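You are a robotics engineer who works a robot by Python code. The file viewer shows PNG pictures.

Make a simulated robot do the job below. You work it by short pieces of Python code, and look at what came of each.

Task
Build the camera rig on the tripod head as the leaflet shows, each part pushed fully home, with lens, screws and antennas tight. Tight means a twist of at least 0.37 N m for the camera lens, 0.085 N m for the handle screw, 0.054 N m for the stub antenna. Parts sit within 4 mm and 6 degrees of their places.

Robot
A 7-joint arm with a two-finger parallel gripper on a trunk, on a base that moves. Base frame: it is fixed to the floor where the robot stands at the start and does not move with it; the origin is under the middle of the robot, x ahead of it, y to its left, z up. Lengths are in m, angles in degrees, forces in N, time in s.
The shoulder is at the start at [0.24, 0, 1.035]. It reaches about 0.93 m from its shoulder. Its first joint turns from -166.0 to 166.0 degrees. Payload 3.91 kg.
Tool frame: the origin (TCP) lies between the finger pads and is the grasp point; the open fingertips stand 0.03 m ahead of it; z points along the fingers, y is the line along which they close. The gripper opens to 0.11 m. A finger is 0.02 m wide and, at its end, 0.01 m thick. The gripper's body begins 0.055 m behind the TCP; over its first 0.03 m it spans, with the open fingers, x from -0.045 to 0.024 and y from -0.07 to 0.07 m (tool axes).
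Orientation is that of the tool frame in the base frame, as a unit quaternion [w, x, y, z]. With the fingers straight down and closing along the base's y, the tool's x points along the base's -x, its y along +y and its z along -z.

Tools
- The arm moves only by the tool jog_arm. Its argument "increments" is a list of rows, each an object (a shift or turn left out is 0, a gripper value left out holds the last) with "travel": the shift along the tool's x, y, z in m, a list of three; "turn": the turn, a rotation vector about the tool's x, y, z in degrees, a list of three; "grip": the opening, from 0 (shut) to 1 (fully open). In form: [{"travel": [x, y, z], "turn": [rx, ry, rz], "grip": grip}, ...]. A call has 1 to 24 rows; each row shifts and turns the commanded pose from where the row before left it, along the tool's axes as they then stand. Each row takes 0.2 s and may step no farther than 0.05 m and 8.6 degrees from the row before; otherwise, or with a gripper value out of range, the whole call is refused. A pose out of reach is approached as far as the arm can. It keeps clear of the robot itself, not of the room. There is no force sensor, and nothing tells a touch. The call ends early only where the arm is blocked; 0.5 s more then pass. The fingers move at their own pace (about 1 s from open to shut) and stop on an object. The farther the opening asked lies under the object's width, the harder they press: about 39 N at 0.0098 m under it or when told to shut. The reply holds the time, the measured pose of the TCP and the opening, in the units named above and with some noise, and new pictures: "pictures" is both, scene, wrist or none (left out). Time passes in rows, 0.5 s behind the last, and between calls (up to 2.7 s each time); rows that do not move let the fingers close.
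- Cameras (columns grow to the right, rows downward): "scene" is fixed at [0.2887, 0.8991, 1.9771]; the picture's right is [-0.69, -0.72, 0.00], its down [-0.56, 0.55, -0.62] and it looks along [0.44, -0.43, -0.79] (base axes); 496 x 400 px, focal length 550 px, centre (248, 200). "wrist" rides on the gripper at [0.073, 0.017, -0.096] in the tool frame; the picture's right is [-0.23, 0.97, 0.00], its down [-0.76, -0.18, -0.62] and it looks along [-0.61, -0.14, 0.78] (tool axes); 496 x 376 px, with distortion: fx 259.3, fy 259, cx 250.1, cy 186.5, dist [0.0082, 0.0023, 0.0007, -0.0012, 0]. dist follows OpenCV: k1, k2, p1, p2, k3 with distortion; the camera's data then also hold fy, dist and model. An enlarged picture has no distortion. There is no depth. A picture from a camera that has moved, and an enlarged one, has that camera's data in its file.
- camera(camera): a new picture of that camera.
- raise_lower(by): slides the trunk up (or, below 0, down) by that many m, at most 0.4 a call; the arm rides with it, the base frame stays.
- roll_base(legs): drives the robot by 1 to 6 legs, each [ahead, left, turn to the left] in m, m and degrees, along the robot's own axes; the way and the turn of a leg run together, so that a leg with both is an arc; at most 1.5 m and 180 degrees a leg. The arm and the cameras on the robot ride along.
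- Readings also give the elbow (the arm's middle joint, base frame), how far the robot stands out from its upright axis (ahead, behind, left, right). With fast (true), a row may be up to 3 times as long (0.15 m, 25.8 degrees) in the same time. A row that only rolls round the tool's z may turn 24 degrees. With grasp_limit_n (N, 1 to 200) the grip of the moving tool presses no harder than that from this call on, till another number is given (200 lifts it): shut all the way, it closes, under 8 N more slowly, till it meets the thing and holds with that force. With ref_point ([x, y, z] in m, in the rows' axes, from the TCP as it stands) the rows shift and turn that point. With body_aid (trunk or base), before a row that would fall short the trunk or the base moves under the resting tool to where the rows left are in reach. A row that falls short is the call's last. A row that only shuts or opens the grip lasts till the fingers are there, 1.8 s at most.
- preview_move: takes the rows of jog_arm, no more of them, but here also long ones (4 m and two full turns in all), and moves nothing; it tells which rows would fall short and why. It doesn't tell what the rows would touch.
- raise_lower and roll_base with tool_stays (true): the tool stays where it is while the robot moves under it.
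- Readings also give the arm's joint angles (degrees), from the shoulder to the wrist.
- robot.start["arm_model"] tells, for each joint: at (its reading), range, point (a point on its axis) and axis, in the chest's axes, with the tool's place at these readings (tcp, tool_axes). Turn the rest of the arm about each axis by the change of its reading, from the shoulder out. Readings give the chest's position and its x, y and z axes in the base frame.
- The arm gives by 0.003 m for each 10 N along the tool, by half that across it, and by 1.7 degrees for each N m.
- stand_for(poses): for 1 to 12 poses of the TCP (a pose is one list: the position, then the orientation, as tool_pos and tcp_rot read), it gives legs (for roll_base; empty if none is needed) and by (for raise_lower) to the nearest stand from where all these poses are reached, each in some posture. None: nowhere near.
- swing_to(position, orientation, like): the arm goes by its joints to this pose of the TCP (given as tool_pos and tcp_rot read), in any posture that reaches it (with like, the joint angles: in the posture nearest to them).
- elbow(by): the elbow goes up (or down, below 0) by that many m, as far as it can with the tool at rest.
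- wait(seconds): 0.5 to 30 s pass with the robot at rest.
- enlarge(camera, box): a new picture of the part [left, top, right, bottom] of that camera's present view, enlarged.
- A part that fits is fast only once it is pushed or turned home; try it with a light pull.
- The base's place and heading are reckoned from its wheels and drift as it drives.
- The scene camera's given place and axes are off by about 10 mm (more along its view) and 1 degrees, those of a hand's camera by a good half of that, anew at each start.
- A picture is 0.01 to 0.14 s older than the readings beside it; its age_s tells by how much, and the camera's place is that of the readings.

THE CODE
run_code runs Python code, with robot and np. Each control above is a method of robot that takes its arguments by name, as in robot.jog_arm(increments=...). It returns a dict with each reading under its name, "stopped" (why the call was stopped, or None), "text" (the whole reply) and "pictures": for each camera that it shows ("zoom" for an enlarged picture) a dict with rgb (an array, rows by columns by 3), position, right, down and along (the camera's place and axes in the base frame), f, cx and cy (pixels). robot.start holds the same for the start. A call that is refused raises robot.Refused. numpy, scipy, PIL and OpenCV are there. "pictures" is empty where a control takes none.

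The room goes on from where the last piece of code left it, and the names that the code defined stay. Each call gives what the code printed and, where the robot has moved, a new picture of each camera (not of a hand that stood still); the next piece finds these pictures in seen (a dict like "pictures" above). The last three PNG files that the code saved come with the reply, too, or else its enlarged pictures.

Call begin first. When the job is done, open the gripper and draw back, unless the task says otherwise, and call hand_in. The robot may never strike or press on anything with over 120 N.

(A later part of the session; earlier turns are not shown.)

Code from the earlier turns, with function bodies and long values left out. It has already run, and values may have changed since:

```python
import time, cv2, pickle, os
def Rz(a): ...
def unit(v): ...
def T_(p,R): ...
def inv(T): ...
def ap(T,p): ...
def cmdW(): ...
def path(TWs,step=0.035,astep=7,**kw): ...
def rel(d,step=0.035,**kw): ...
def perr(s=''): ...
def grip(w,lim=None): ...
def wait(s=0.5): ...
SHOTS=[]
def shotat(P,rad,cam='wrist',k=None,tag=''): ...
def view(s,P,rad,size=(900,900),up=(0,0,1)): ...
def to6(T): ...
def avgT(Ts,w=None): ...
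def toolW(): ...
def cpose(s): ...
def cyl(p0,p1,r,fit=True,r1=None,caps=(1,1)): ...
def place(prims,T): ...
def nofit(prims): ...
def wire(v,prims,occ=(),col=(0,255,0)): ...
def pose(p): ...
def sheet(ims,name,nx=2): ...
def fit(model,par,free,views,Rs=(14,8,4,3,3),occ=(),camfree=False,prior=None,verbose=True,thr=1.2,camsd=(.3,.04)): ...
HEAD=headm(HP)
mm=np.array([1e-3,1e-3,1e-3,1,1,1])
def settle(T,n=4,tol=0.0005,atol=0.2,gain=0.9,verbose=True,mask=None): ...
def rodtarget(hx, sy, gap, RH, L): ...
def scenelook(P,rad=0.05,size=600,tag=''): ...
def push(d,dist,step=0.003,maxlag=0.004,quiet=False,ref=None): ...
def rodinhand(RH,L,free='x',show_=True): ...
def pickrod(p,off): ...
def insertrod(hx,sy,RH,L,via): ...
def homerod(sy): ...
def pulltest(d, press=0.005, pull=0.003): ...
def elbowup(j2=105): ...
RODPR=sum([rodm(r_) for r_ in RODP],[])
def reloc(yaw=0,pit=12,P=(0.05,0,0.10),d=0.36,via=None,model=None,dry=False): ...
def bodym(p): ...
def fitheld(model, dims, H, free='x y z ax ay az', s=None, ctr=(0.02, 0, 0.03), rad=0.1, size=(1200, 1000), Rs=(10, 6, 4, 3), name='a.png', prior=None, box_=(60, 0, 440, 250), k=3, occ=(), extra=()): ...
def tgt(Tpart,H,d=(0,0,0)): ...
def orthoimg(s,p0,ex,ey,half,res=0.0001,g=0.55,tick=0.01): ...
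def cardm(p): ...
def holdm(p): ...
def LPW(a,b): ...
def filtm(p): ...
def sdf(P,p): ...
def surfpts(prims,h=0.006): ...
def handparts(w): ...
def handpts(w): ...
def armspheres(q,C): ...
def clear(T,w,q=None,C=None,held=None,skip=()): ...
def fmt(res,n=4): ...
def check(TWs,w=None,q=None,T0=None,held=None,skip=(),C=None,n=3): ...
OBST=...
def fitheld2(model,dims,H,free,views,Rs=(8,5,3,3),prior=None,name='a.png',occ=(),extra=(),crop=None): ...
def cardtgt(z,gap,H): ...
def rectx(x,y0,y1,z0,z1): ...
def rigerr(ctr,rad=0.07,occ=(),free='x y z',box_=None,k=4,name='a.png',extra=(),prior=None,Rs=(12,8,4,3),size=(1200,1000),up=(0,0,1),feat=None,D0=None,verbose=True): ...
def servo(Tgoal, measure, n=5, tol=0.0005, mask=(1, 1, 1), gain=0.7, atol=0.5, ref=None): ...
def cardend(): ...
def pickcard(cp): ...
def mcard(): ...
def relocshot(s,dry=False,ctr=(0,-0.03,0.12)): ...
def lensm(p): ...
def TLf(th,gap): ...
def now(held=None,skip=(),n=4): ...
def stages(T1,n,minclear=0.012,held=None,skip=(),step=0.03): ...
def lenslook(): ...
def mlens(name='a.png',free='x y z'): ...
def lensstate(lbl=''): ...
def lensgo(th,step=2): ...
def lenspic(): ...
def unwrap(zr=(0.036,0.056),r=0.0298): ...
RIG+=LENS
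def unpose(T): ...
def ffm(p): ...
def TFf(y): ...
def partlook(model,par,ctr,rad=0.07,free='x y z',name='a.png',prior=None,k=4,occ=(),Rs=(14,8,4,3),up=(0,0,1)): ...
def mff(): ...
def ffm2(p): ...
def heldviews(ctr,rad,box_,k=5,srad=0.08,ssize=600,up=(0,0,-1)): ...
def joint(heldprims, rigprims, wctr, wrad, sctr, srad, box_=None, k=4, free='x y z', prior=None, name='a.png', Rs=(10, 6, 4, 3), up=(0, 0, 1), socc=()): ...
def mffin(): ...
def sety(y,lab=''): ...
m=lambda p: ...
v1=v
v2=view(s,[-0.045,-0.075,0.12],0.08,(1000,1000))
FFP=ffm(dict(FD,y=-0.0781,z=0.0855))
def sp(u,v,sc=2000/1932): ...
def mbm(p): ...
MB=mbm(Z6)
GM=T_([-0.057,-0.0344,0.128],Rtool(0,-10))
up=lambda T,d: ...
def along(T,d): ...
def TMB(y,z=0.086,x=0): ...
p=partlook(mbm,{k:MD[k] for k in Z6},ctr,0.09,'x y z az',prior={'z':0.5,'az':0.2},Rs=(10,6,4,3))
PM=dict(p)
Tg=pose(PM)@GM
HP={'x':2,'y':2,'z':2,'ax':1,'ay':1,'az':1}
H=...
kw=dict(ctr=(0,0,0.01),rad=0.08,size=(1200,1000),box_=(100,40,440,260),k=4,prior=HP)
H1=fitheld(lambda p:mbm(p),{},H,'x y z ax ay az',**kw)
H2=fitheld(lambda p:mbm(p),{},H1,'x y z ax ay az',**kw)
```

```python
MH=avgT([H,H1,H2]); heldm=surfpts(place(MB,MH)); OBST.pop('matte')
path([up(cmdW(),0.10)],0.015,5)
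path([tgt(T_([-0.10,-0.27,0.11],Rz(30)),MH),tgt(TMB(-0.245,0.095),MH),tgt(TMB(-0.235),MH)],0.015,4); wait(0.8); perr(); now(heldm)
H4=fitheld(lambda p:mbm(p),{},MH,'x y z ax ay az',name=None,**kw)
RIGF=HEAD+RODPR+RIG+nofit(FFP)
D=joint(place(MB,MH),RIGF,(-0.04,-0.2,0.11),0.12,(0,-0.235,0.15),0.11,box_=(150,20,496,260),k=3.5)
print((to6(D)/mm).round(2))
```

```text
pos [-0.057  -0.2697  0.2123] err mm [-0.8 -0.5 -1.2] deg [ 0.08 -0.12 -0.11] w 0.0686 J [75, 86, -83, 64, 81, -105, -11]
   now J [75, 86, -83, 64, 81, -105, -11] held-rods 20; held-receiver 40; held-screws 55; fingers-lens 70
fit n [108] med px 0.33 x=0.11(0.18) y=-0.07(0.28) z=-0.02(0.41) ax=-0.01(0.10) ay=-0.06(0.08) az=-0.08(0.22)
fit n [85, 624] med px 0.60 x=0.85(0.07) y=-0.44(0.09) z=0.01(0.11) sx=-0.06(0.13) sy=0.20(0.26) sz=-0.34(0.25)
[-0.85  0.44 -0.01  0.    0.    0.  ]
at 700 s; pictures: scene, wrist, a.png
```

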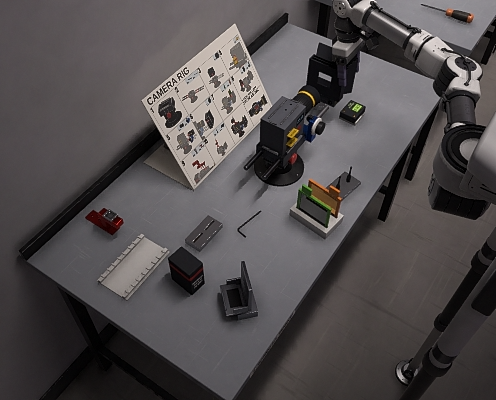

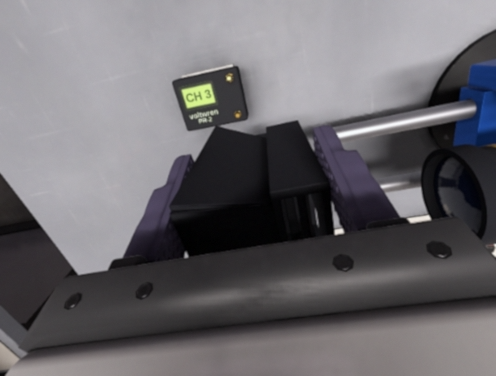

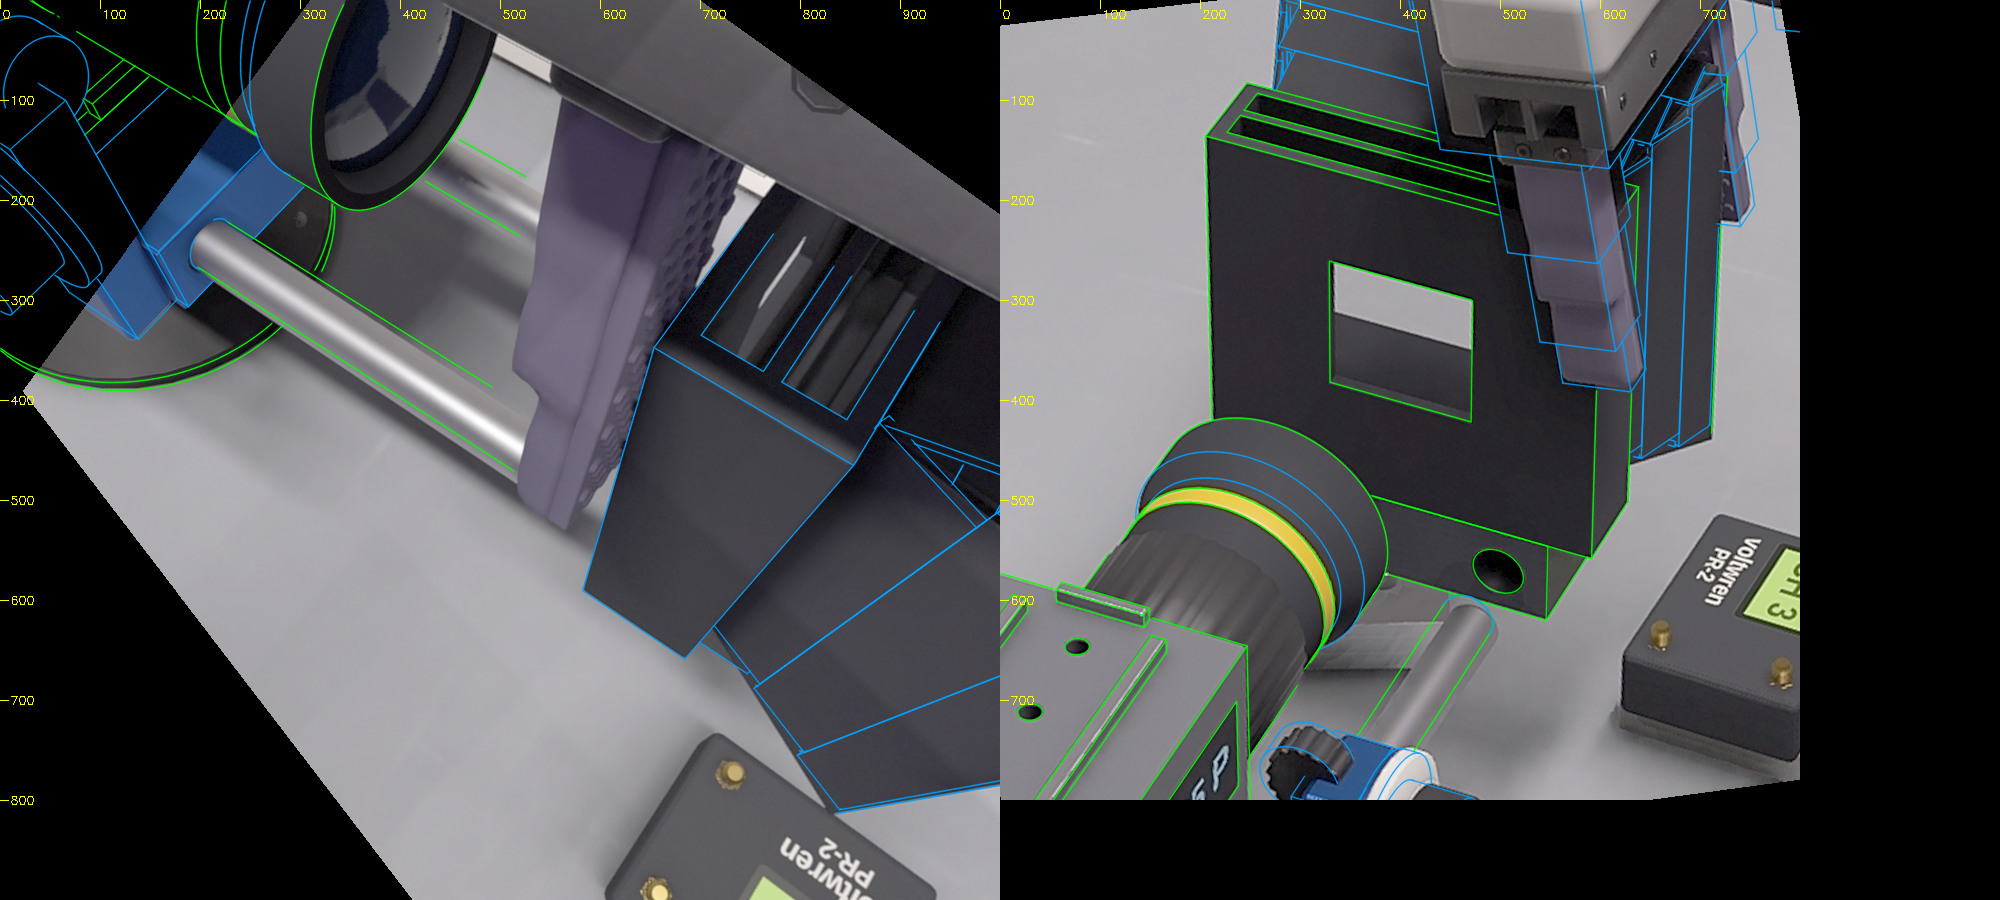

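```python
meas_mb=lambda: joint(place(MB,MH),RIGF,(-0.04,-0.17,0.11),0.12,(0,-0.21,0.14),0.10,box_=(150,20,496,260),k=3.5,free='x y z ay az',Rs=(8,5,3,3))
Tq=tgt(TMB(-0.219),MH,(-0.0003,0,0.001)); path([Tq],0.006); wait(0.5)
refm=ap(MH,[0,0,0.013])
D=servo(tgt(TMB(-0.219),MH),meas_mb,4,0.0005,(1,0,1),0.7,0.4,refm)
```

```text
fit n [124, 617] med px 0.59 x=0.91(0.07) y=-0.24(0.07) z=-0.53(0.11) ay=0.14(0.07) az=0.00(0.05) sx=-0.03(0.13) sy=0.13(0.26) sz=-0.38(0.25)
  servo 0 err mm [ 0.83  1.84 -1.51] [-0.05 -0.04  0.13]
fit n [110, 626] med px 0.57 x=0.50(0.07) y=0.26(0.07) z=-0.61(0.10) ay=0.15(0.06) az=-0.04(0.05) sx=-0.04(0.13) sy=0.14(0.25) sz=-0.37(0.25)
  servo 1 err mm [ 0.37  0.43 -0.24] [-0.03 -0.04  0.1 ]
at 702 s; pictures: scene, wrist, a.png
```

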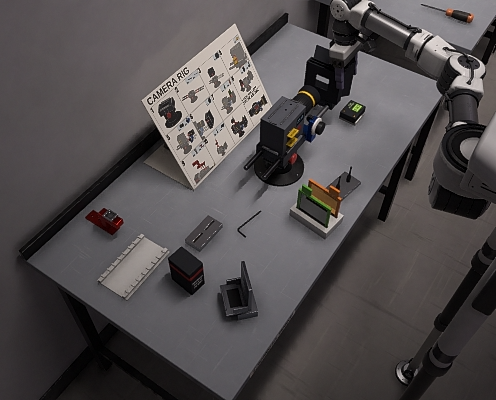

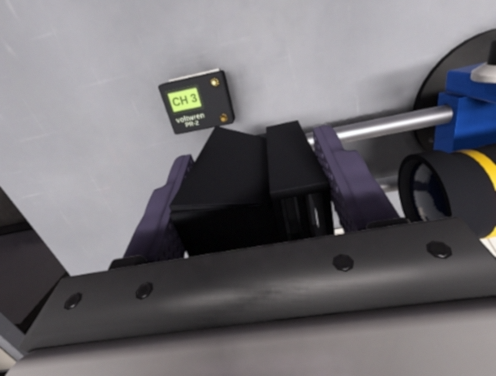

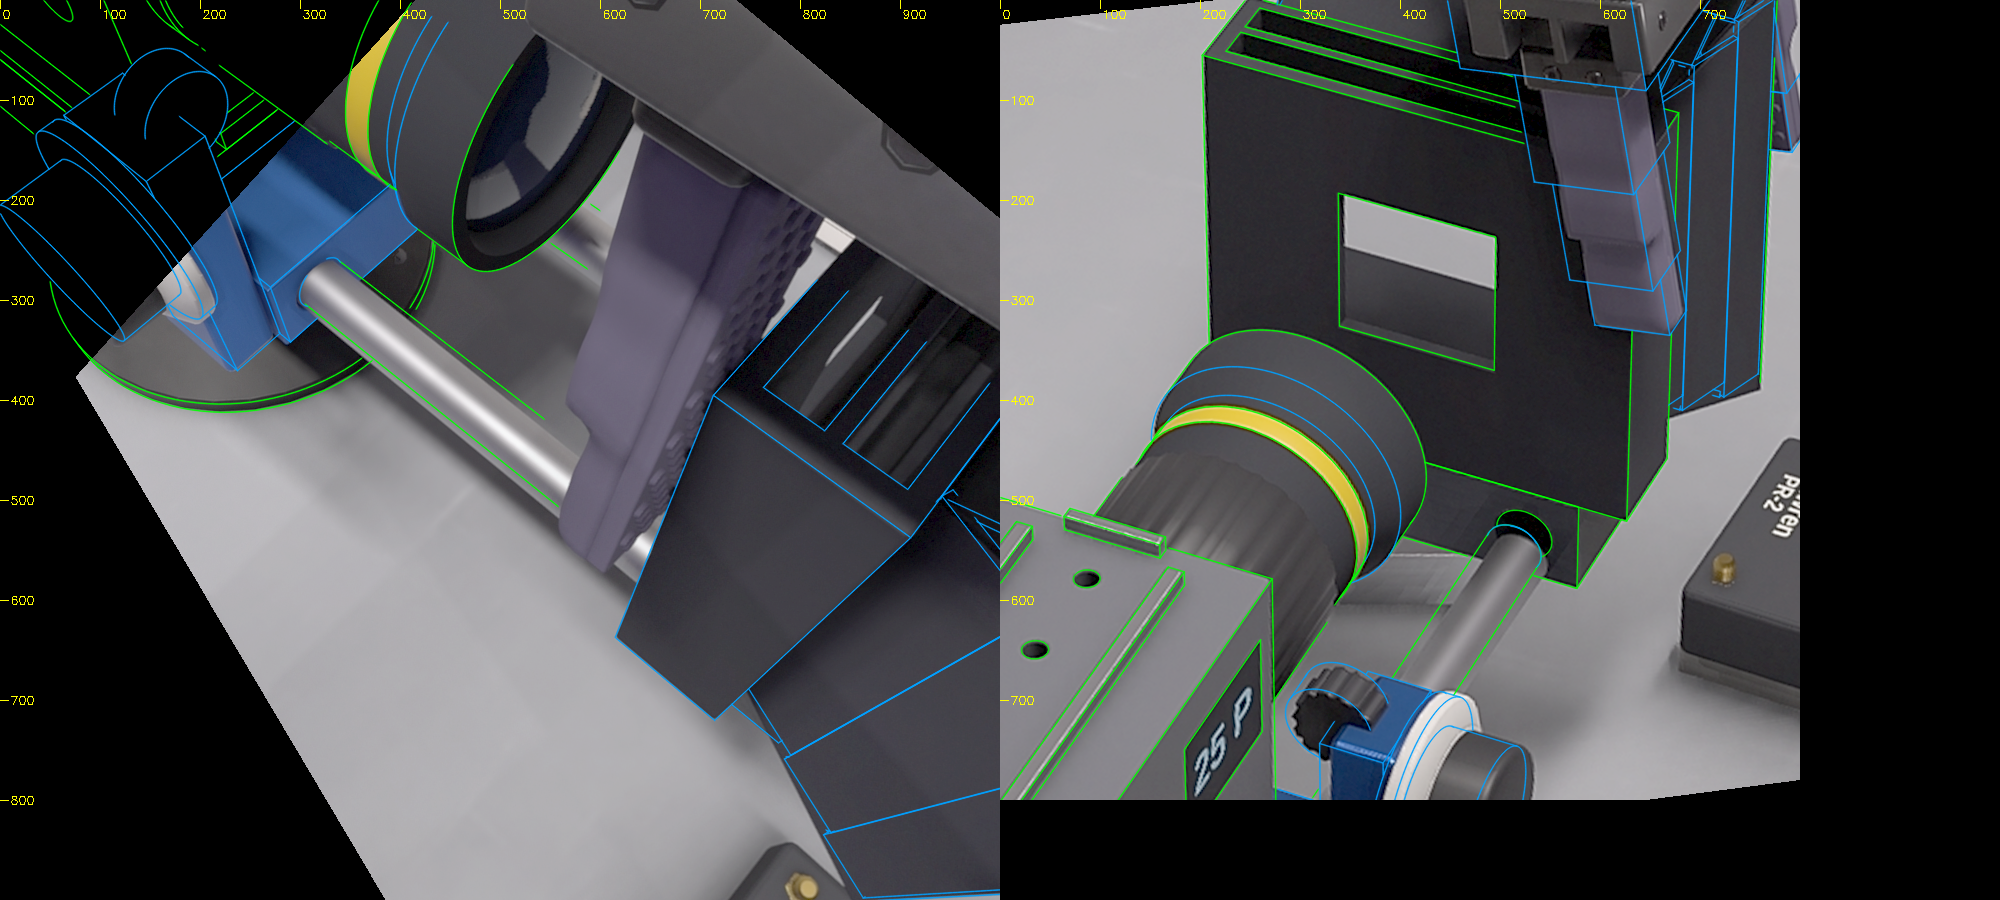

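```python
vs=scenelook((-0.03,-0.2,0.099),0.03,900)
s=shotat(np.array([-0.03,-0.17,0.099]),0.06,k=6); vw=view(s,[-0.03,-0.17,0.099],0.07,(1000,900),up=(1,0,0))
pr=place(MB,inv(D)@toolW()@MH)+RIGF
sheet([vs.draw(0.5,wire(vs,pr)),vs.draw(0.5),vw.draw(0.7,wire(vw,place(pr,D))),vw.draw(0.7)],'a.png')
for r in RODPR: print(r['k'],r['T'][:3,3].round(4),r['T'][:3,2].round(3),r.get('L'),r.get('r'),r['fit'])
```

```text
cyl [-0.03    0.0165  0.099 ] [0. 1. 0.] 0.11699999999999999 0.0075 True
cyl [-0.03   0.015  0.099] [0. 1. 0.] 0.0015000000000000013 0.006 False
cyl [-0.03    0.1335  0.099 ] [0. 1. 0.] 0.0015000000000000013 0.0075 False
cyl [-0.03   -0.2135  0.099 ] [0. 1. 0.] 0.197 0.0075 True
cyl [-0.03  -0.215  0.099] [0. 1. 0.] 0.0015000000000000013 0.006 False
cyl [-0.03   -0.0165  0.099 ] [0. 1. 0.] 0.0015000000000000013 0.0075 False
cyl [0.03   0.0165 0.099 ] [0. 1. 0.] 0.11699999999999999 0.0075 True
cyl [0.03  0.015 0.099] [0. 1. 0.] 0.0015000000000000013 0.006 False
cyl [0.03   0.1335 0.099 ] [0. 1. 0.] 0.0015000000000000013 0.0075 False
cyl [ 0.03   -0.2135  0.099 ] [0. 1. 0.] 0.197 0.0075 True
cyl [ 0.03  -0.215  0.099] [0. 1. 0.] 0.0015000000000000013 0.006 False
cyl [ 0.03   -0.0165  0.099 ] [0. 1. 0.] 0.0015000000000000013 0.0075 False
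at 702 s; pictures: a.png
```

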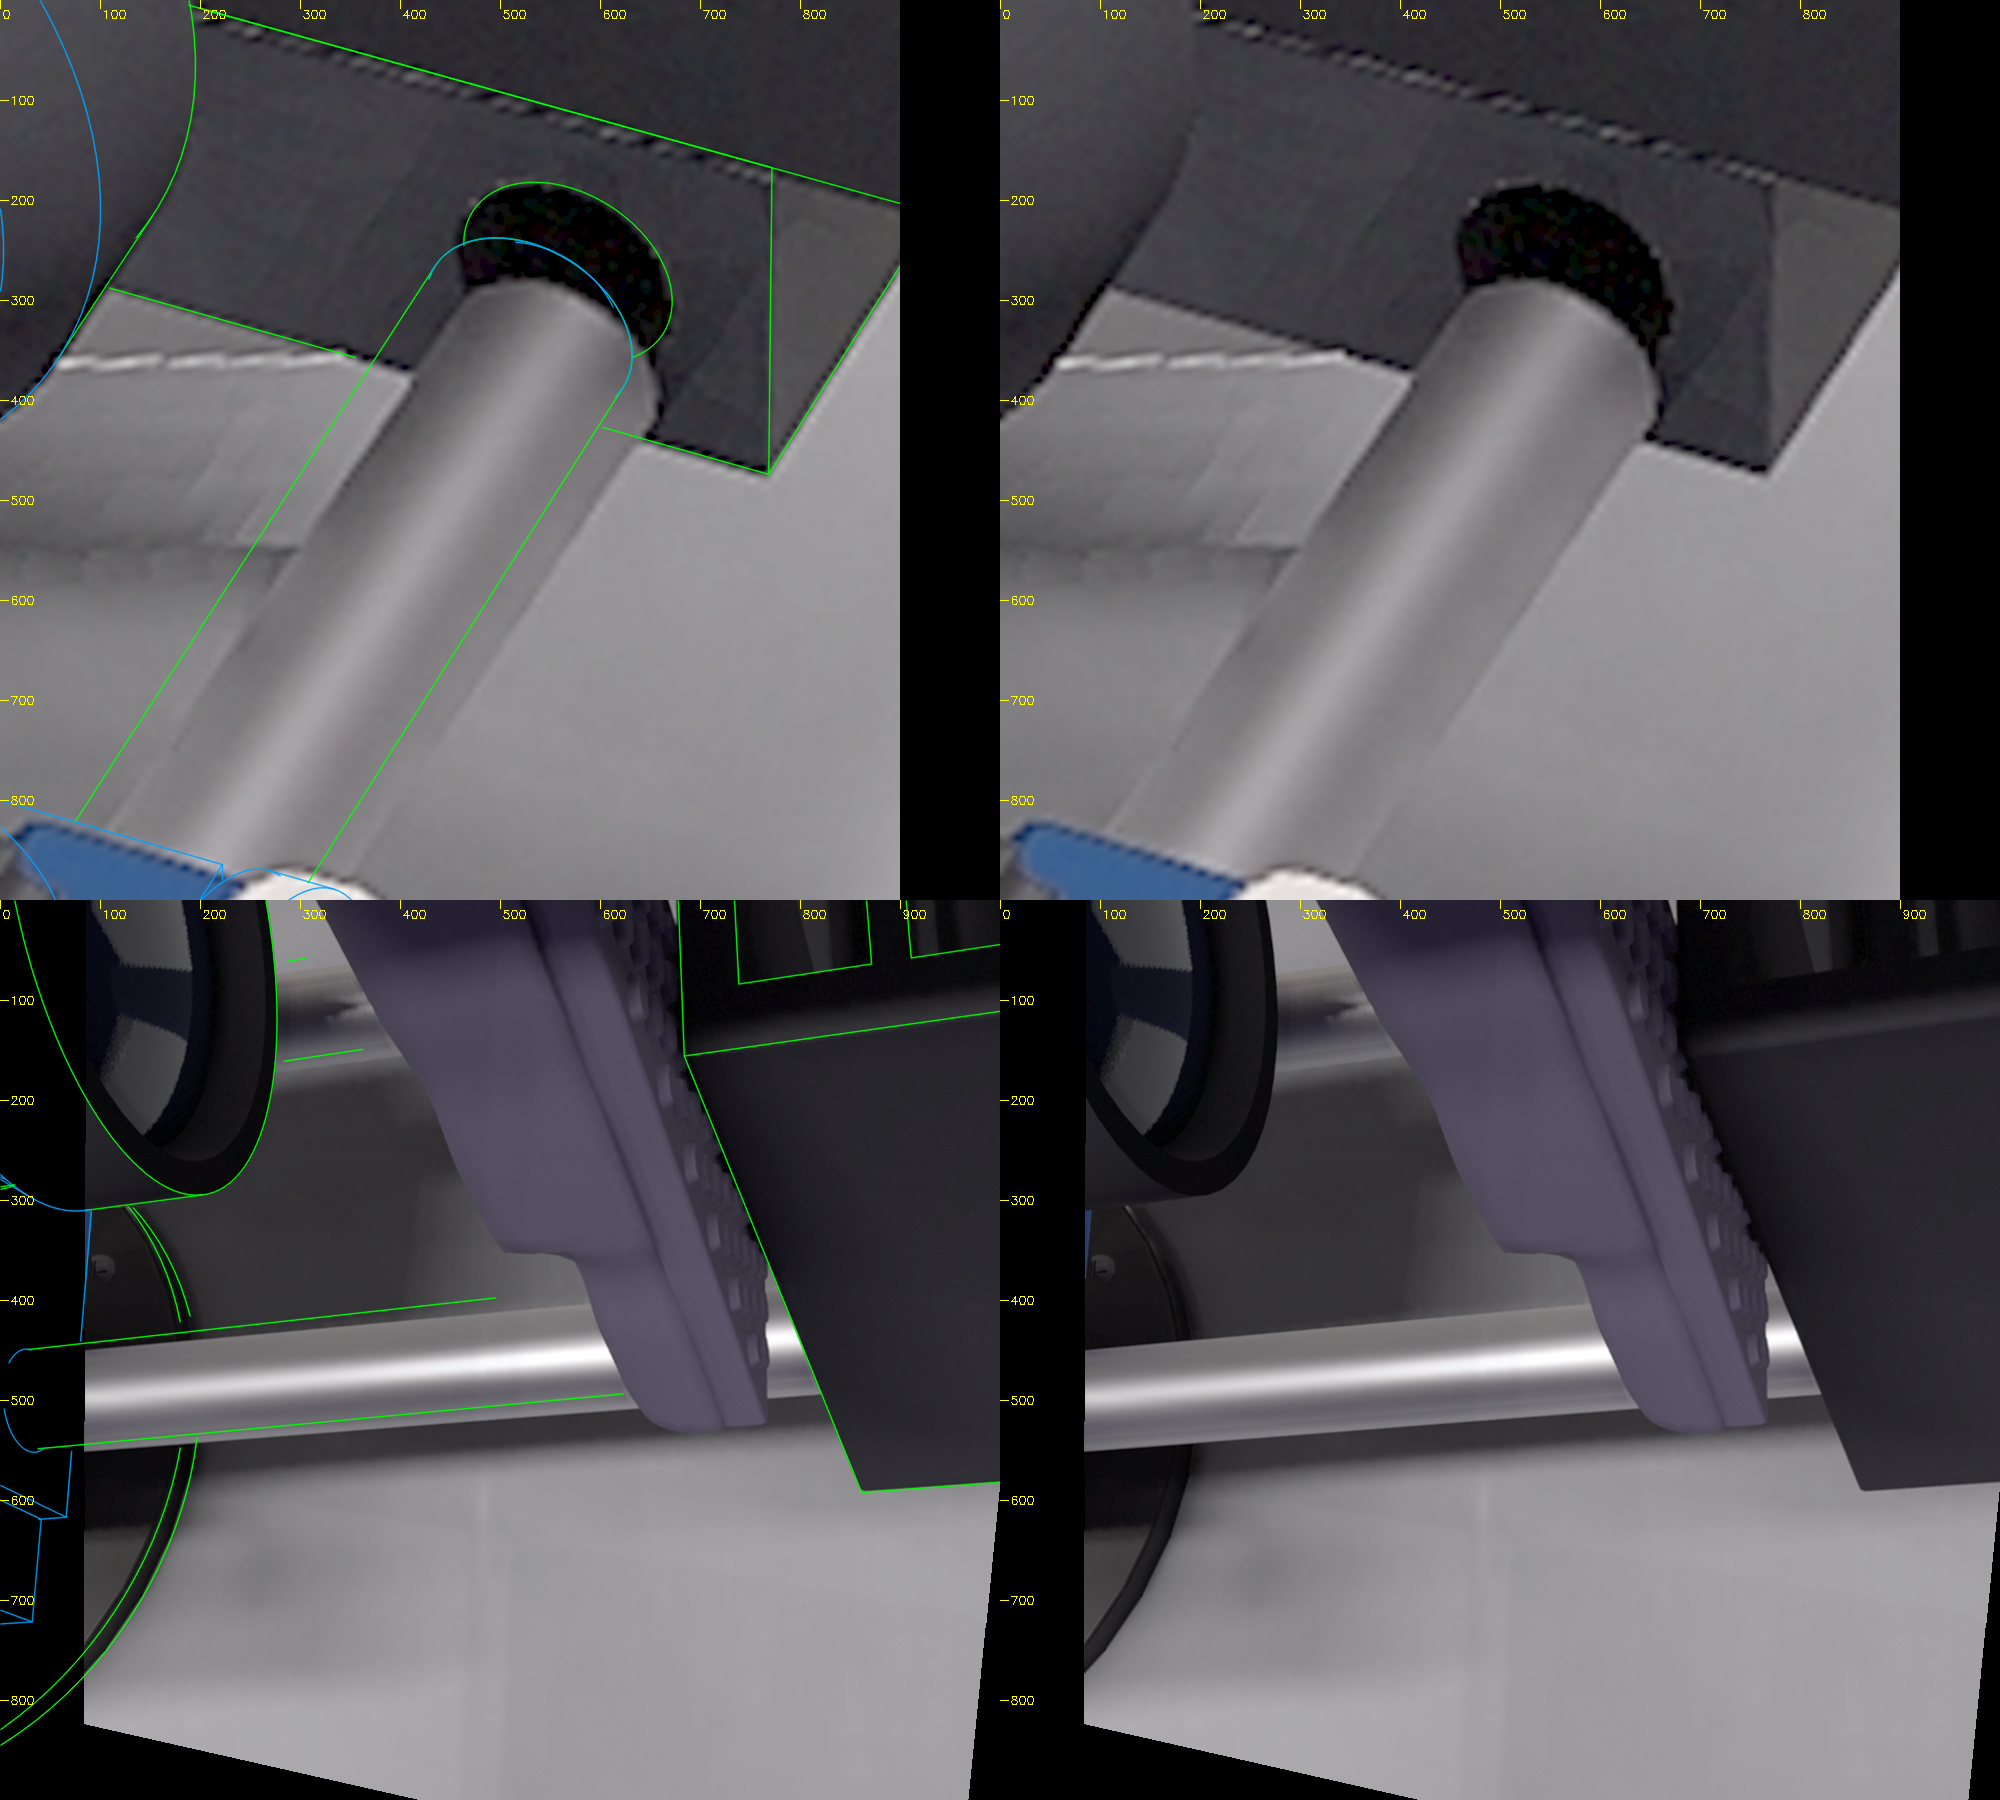

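```python
def rodsm(p):
    pr=[]
    for i,x in enumerate((-0.03,0.03)):
        a=np.array([x+p['bx%d'%i],-0.06,0.099+p['bz%d'%i]]); b=np.array([x+p['ex%d'%i],-0.215+p['ey%d'%i],0.099+p['ez%d'%i]]); d=unit(b-a)
        pr+=[cyl(a,b-d*0.001,0.0075,caps=(0,1))]
    return pr
RP={k+str(i):0. for k in ('bx','bz','ex','ey','ez') for i in (0,1)}
for i in (0,1): RP['ez%d'%i]=-0.003
vw.s['fix']=inv(D)@cpose(vw.s)
vs2=scenelook((-0.02,-0.17,0.099),0.06,900)
v2b=view(v2.s,[0,-0.15,0.099],0.09,(1000,900)); v1b=view(v1.s,[0,-0.15,0.099],0.09,(1000,900))
occ=nofit(HEAD+RIG+FFP)
hm=nofit(place(MB,inv(D)@toolW()@MH))
m=lambda p,v: rodsm(p)+occ+(hm if v in (vs2,vw) else [])
RP=fit(m,RP,'bx0 bz0 ex0 ey0 ez0 bx1 bz1 ex1 ez1',[vs2,vw,v2b,v1b],Rs=(12,8,5,4),prior={'bx0':.4,'bz0':.4,'bx1':.4,'bz1':.4})
sheet([v.draw(0.6,wire(v,m(RP,v))) for v in (vs2,vw,v2b,v1b)],'a.png')
```

```text
fit n [12, 22, 61, 18] med px 0.39 bx0=-0.19(0.20) bz0=-0.22(0.27) ex0=-1.56(0.14) ey0=0.59(0.13) ez0=-3.61(0.25) bx1=-0.09(0.35) bz1=-0.18(0.30) ex1=-1.59(0.22) ez1=-3.55(0.16)
at 702 s; pictures: a.png
```

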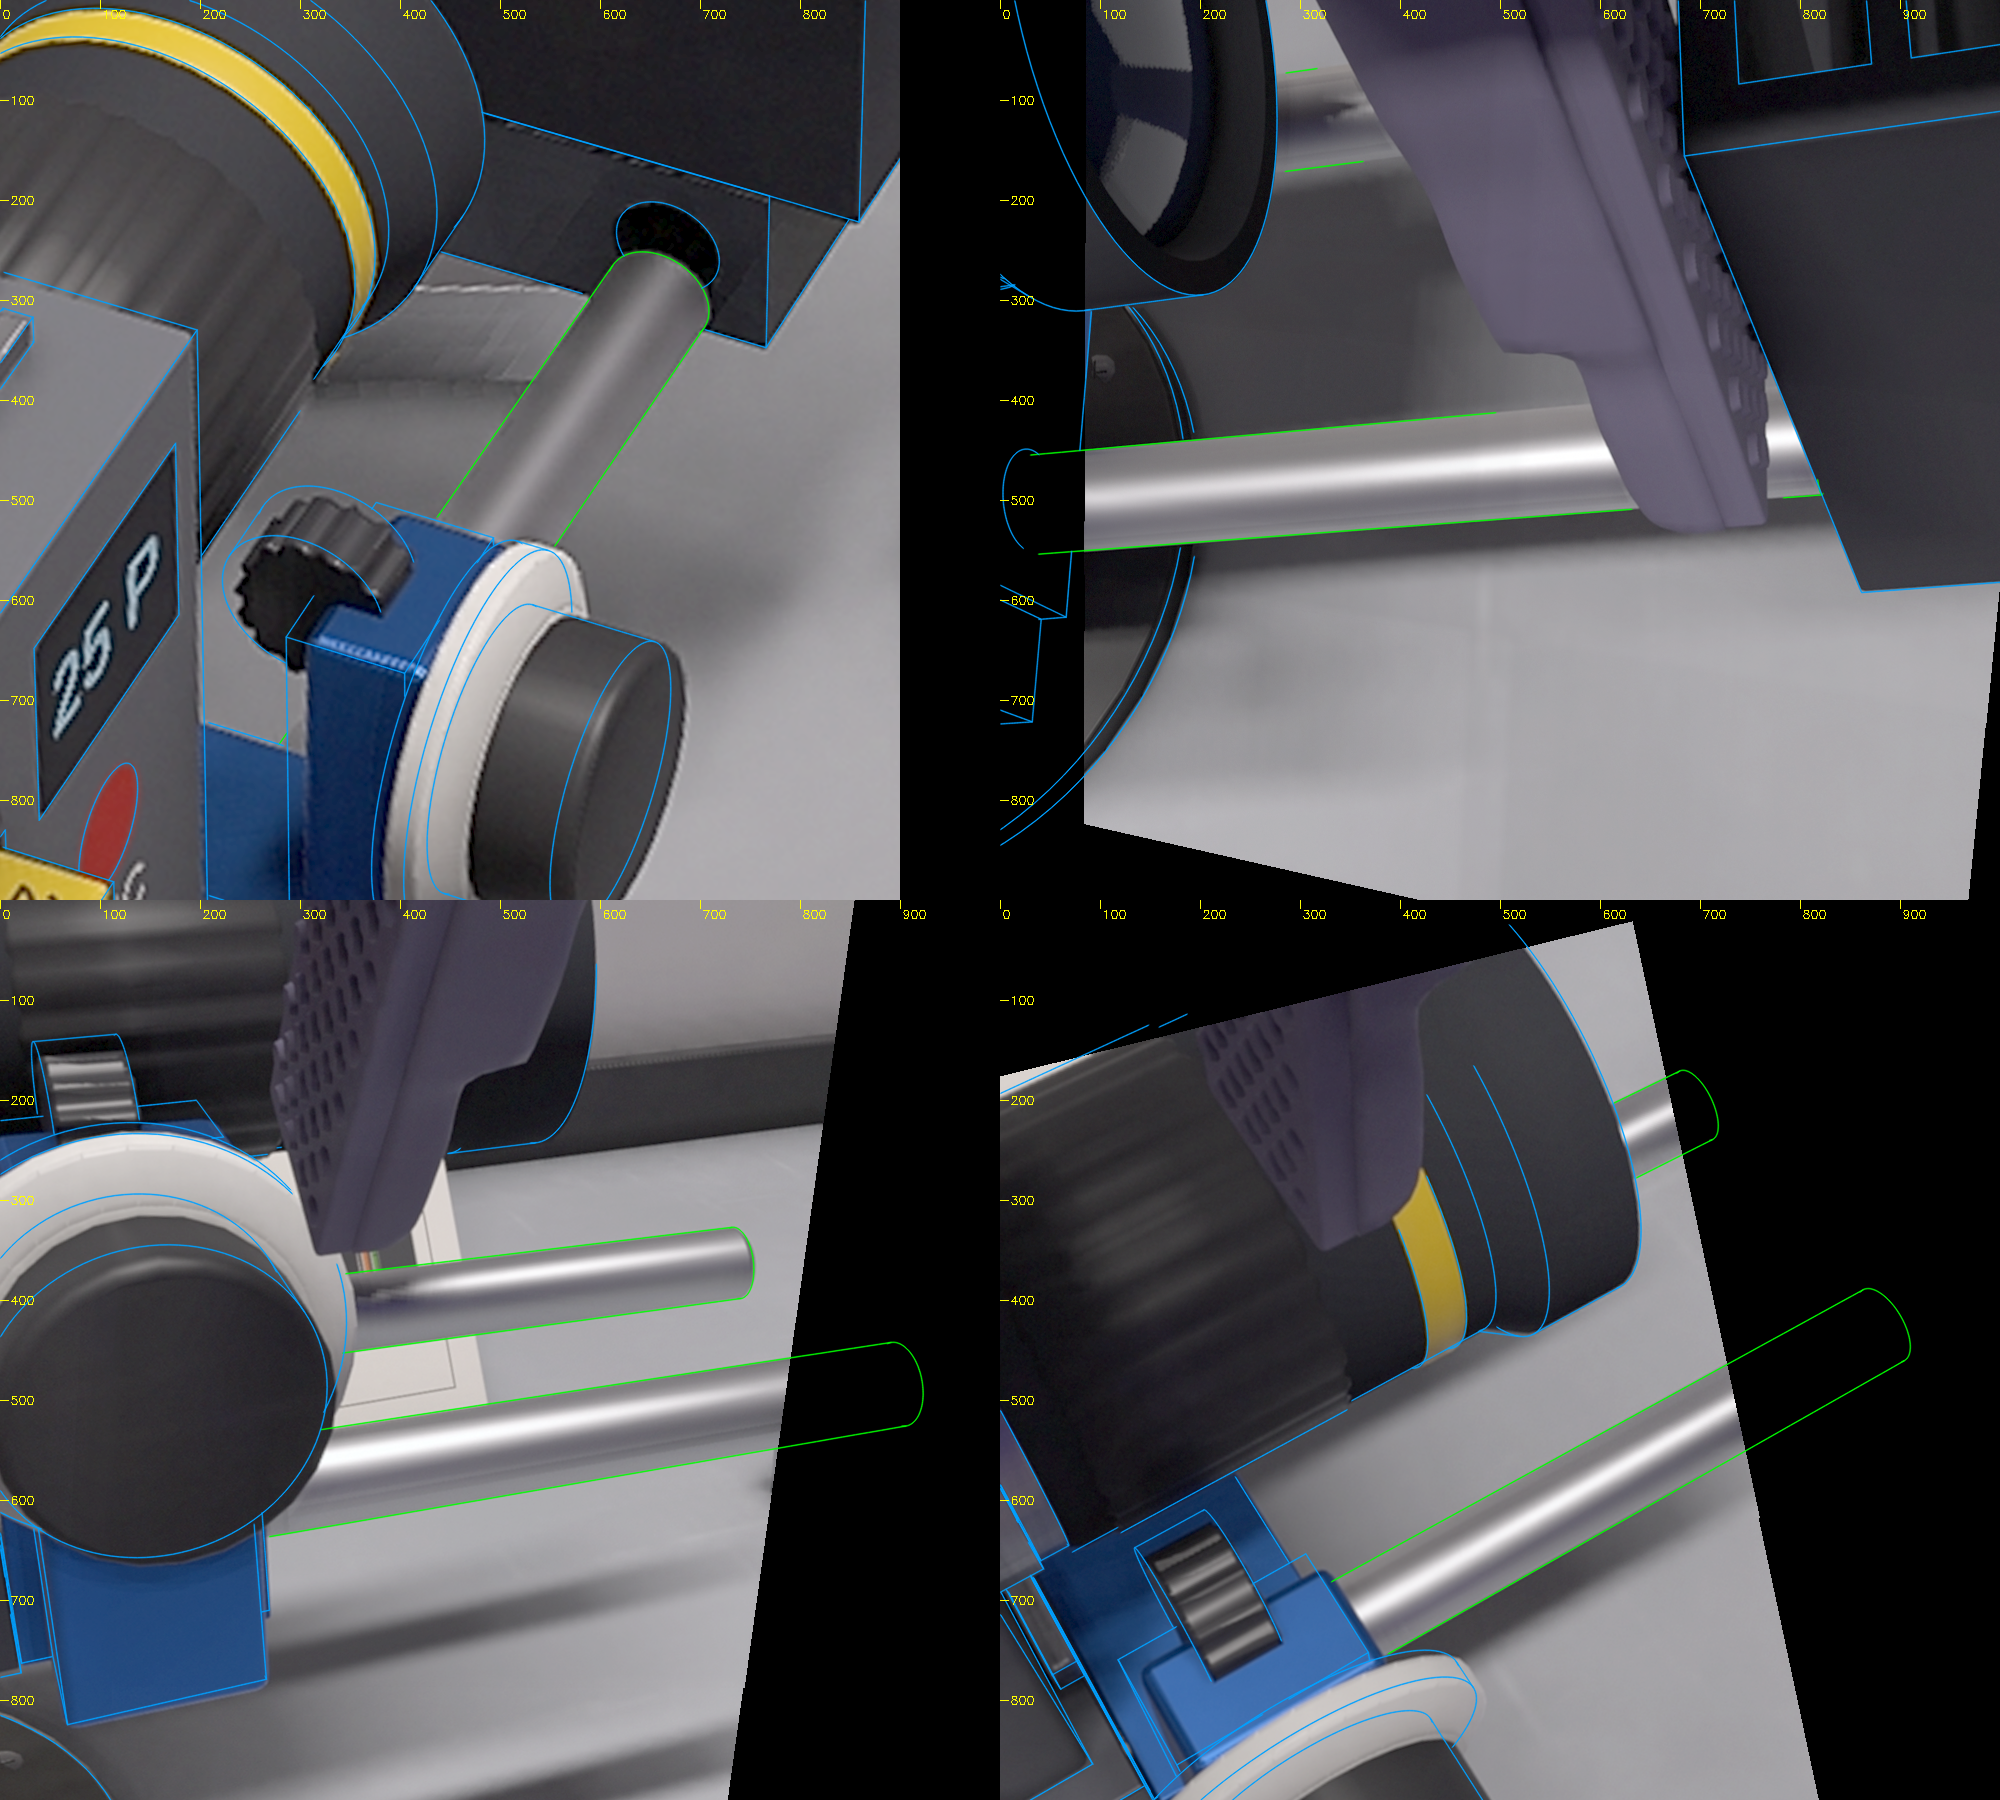

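```python
cand=[]
for s in SHOTS:
    T=cpose(s); q=ap(inv(T),[-0.03,-0.205,0.099])
    if q[2]<0.05: continue
    vis=False
    for rgb,f,cx,cy in s['tiles']:
        u=q[0]/q[2]*f+cx; w=q[1]/q[2]*f+cy
        if 10<u<rgb.shape[1]-10 and 10<w<rgb.shape[0]-10: vis=True
    if vis: cand.append(s)
print([(s['id'],s['cam'][0],s['tag']) for s in cand])
```

```text
[(0, 's', ''), (1, 'w', ''), (5, 'w', 'cal'), (17, 's', 'scene0'), (39, 's', ''), (40, 'w', ''), (48, 'w', ''), (65, 'w', 'loc'), (71, 's', 'scene'), (76, 'w', 'held'), (82, 'w', ''), (83, 'w', ''), (84, 'w', ''), (85, 'w', ''), (86, 'w', ''), (87, 'w', ''), (88, 'w', ''), (89, 'w', ''), (90, 'w', ''), (105, 'w', ''), (106, 's', ''), (107, 'w', ''), (108, 's', ''), (109, 'w', ''), (110, 's', ''), (111, 'w', ''), (112, 's', ''), (113, 's', ''), (117, 's', ''), (118, 'w', ''), (120, 'w', ''), (127, 'w', 'held'), (128, 'w', ''), (129, 's', ''), (130, 'w', ''), (131, 's', ''), (132, 'w', ''), (133, 's', ''), (134, 's', ''), (135, 'w', ''), (136, 's', '')]
at 702 s; pictures: none, as the robot has not moved
```

```python
ims=[]
for i in (65,71,82,90,105,106,112,113,117):
    s=SHOTS[i]; v_=view(s,[0,-0.18,0.099],0.06,(660,600)); im=v_.draw(0.6,wire(v_,[r for r in RODPR]),ticks=False); cv2.putText(im,str(i),(10,30),0,1,(255,0,0),2); ims.append(im)
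sheet(ims,'a.png',3)
```

```text
at 702 s; pictures: a.png
```

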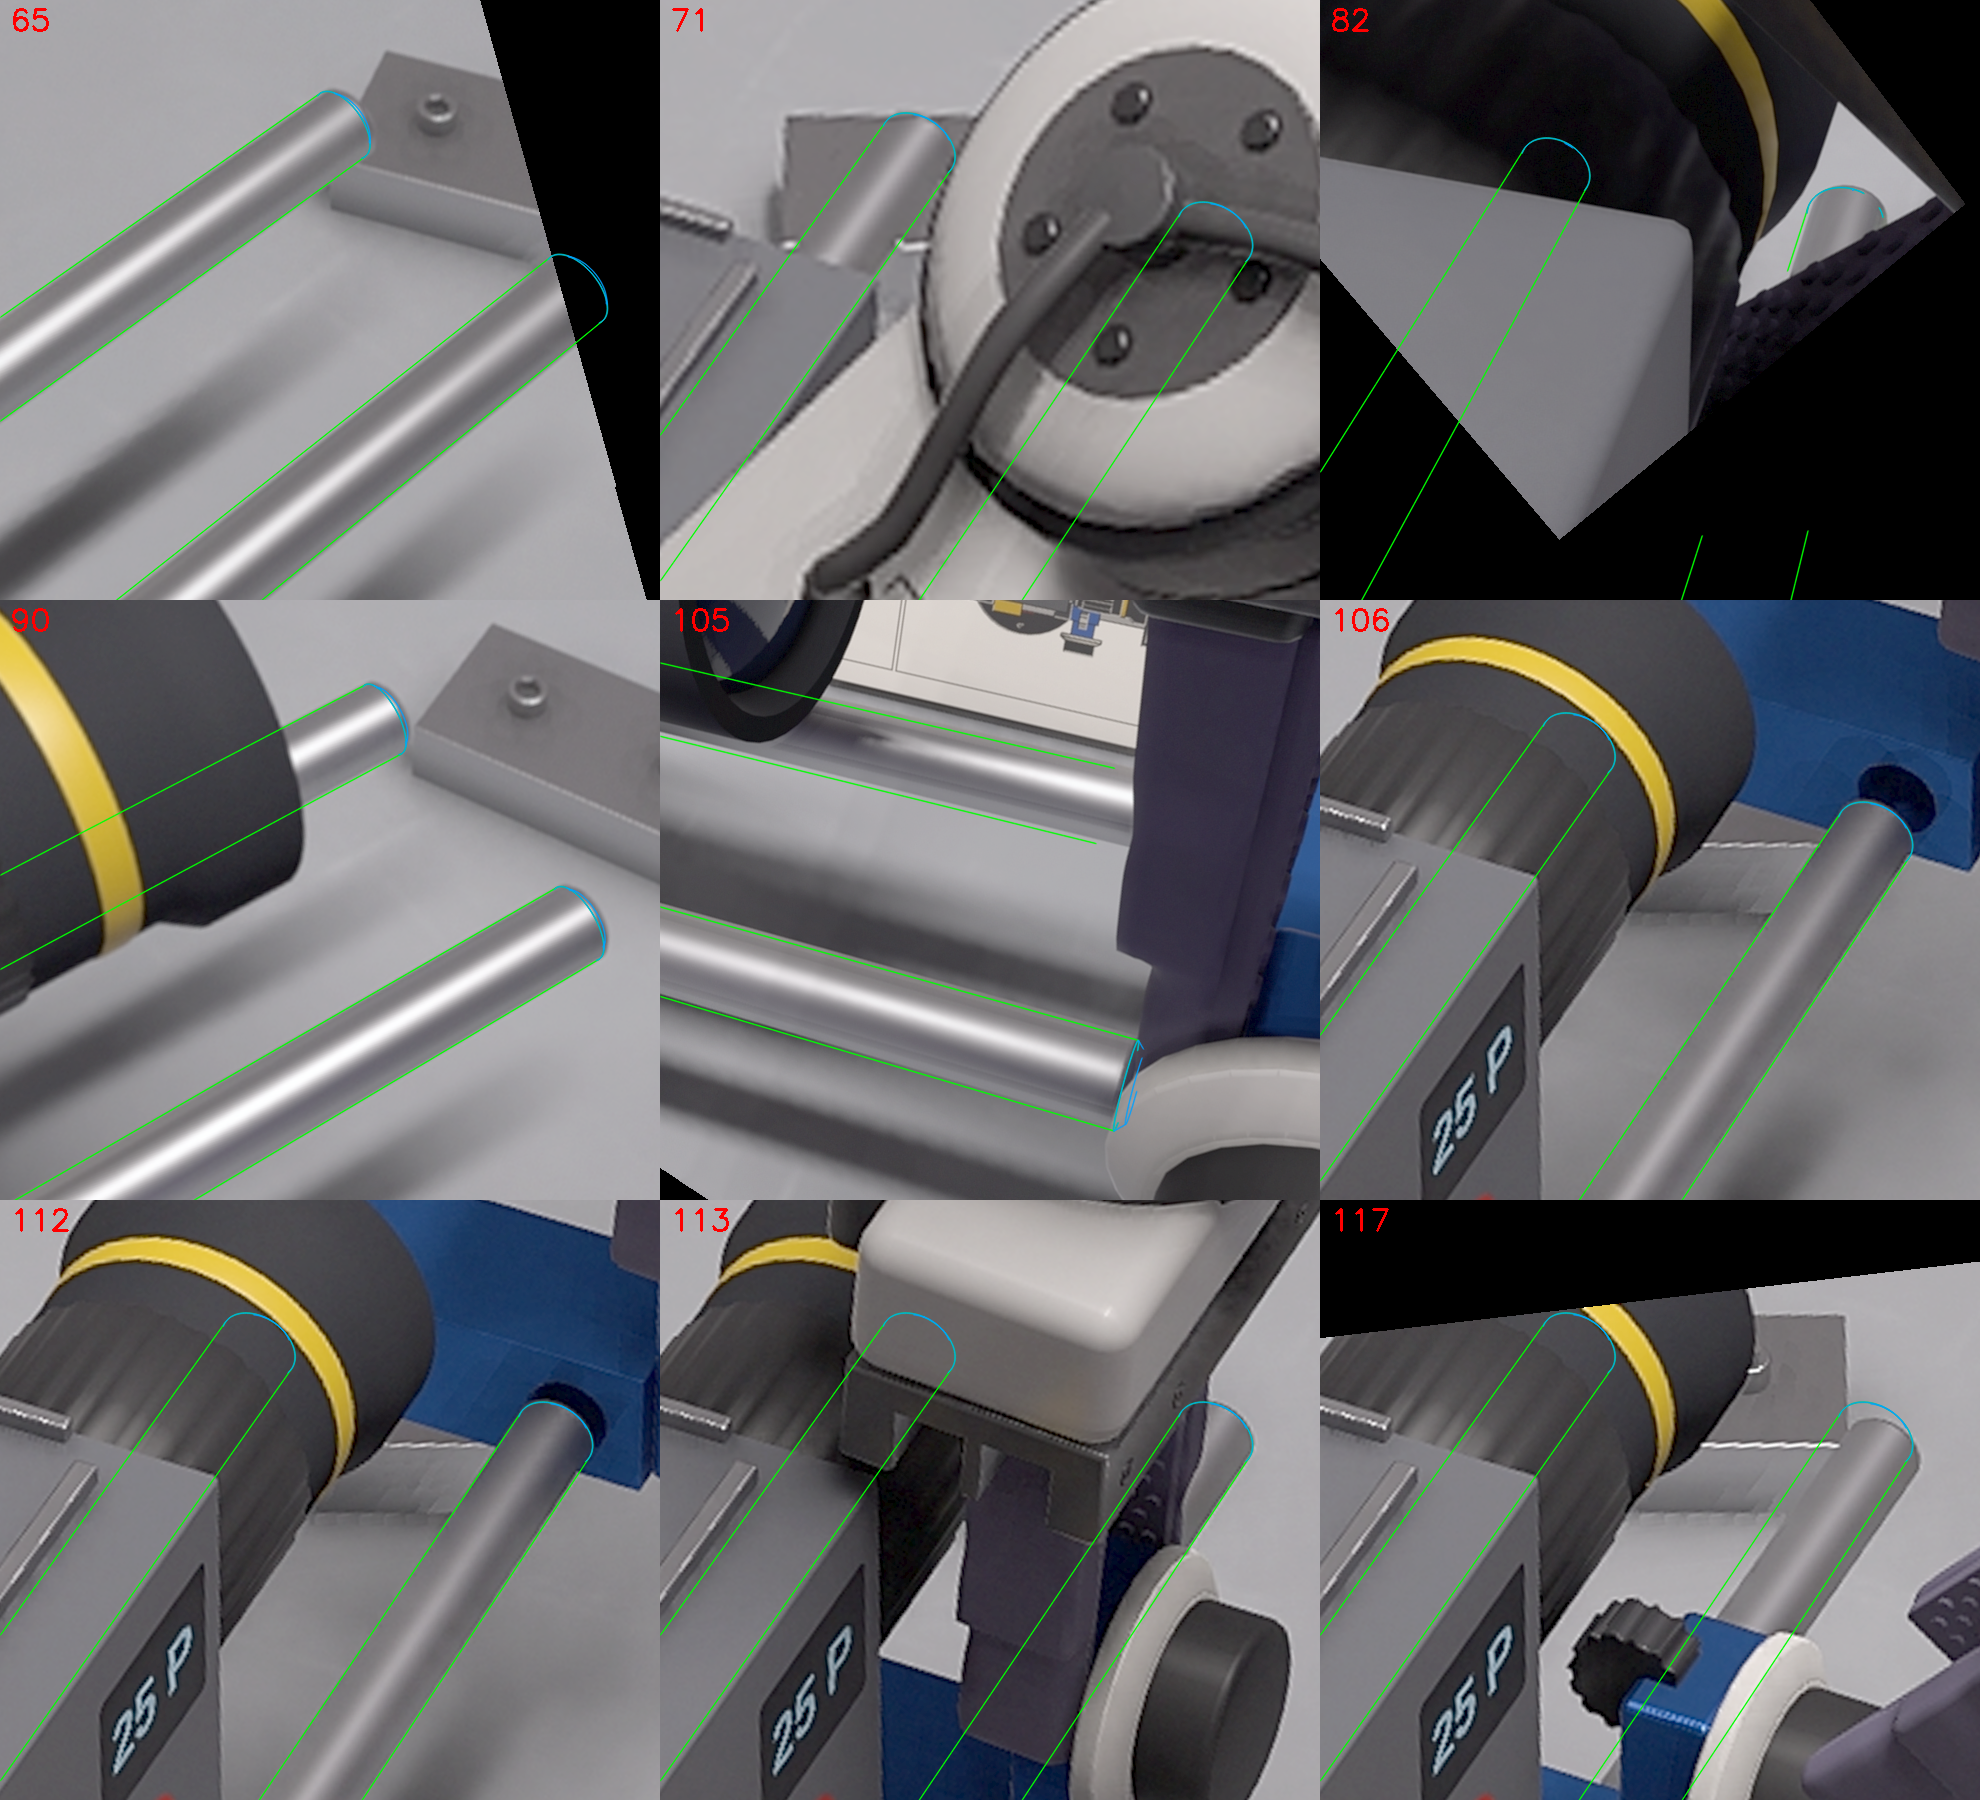

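```python
path([tgt(TMB(-0.245,0.095),MH),tgt(T_([-0.10,-0.27,0.11],Rz(30)),MH),up(Tg,0.10),up(Tg,0.012)],0.015,4); wait(0.5)
Td=tgt(pose(dict(PM,z=0.004)),MH); settle(Td,2,0.001,0.3)
push([0,0,-1],0.006,0.002,0.002); perr()
print(grip(0.092)); wait(0.5)
path([along(cmdW(),-0.075)],0.015); wait(0.5)
p=partlook(mbm,dict(PM,z=0),ap(pose(PM),[-0.03,-0.03,0.11]),0.09,'x y z az',prior={'z':0.5,'az':2},Rs=(14,8,4,3))
PM=dict(p); OBST['matte']=mbm(PM)
```

```text
settled 2 [ 1.63 -0.21  1.38] [ 0.19 -0.02  0.11]
  cmd 2.0 at [-203.4 -319.2  128.7] err [0.  2.  0.4] rot [ 0.01  0.14 -0.17] w 0.0686
  cmd 4.0 at [-203.3 -321.1  127.6] err [0.2 0.2 1.3] rot [ 0.26  0.19 -0.15] w 0.0686
  cmd 6.0 at [-203.3 -321.   127.5] err [0.1 0.2 3.3] rot [ 0.2   0.12 -0.13] w 0.0686
  resistance, lag 3.4
 pos [-0.2033 -0.321   0.1275] err mm [0.1 0.2 3.3] deg [ 0.2   0.12 -0.13] w 0.0686 J [105, 78, -91, 93, 68, -87, -102]
0.0918
fit n [158] med px 0.37 x=-238.54(0.05) y=-265.22(0.08) z=0.09(0.24) az=90.53(0.08)
at 718 s; pictures: scene, wrist, a.png
```

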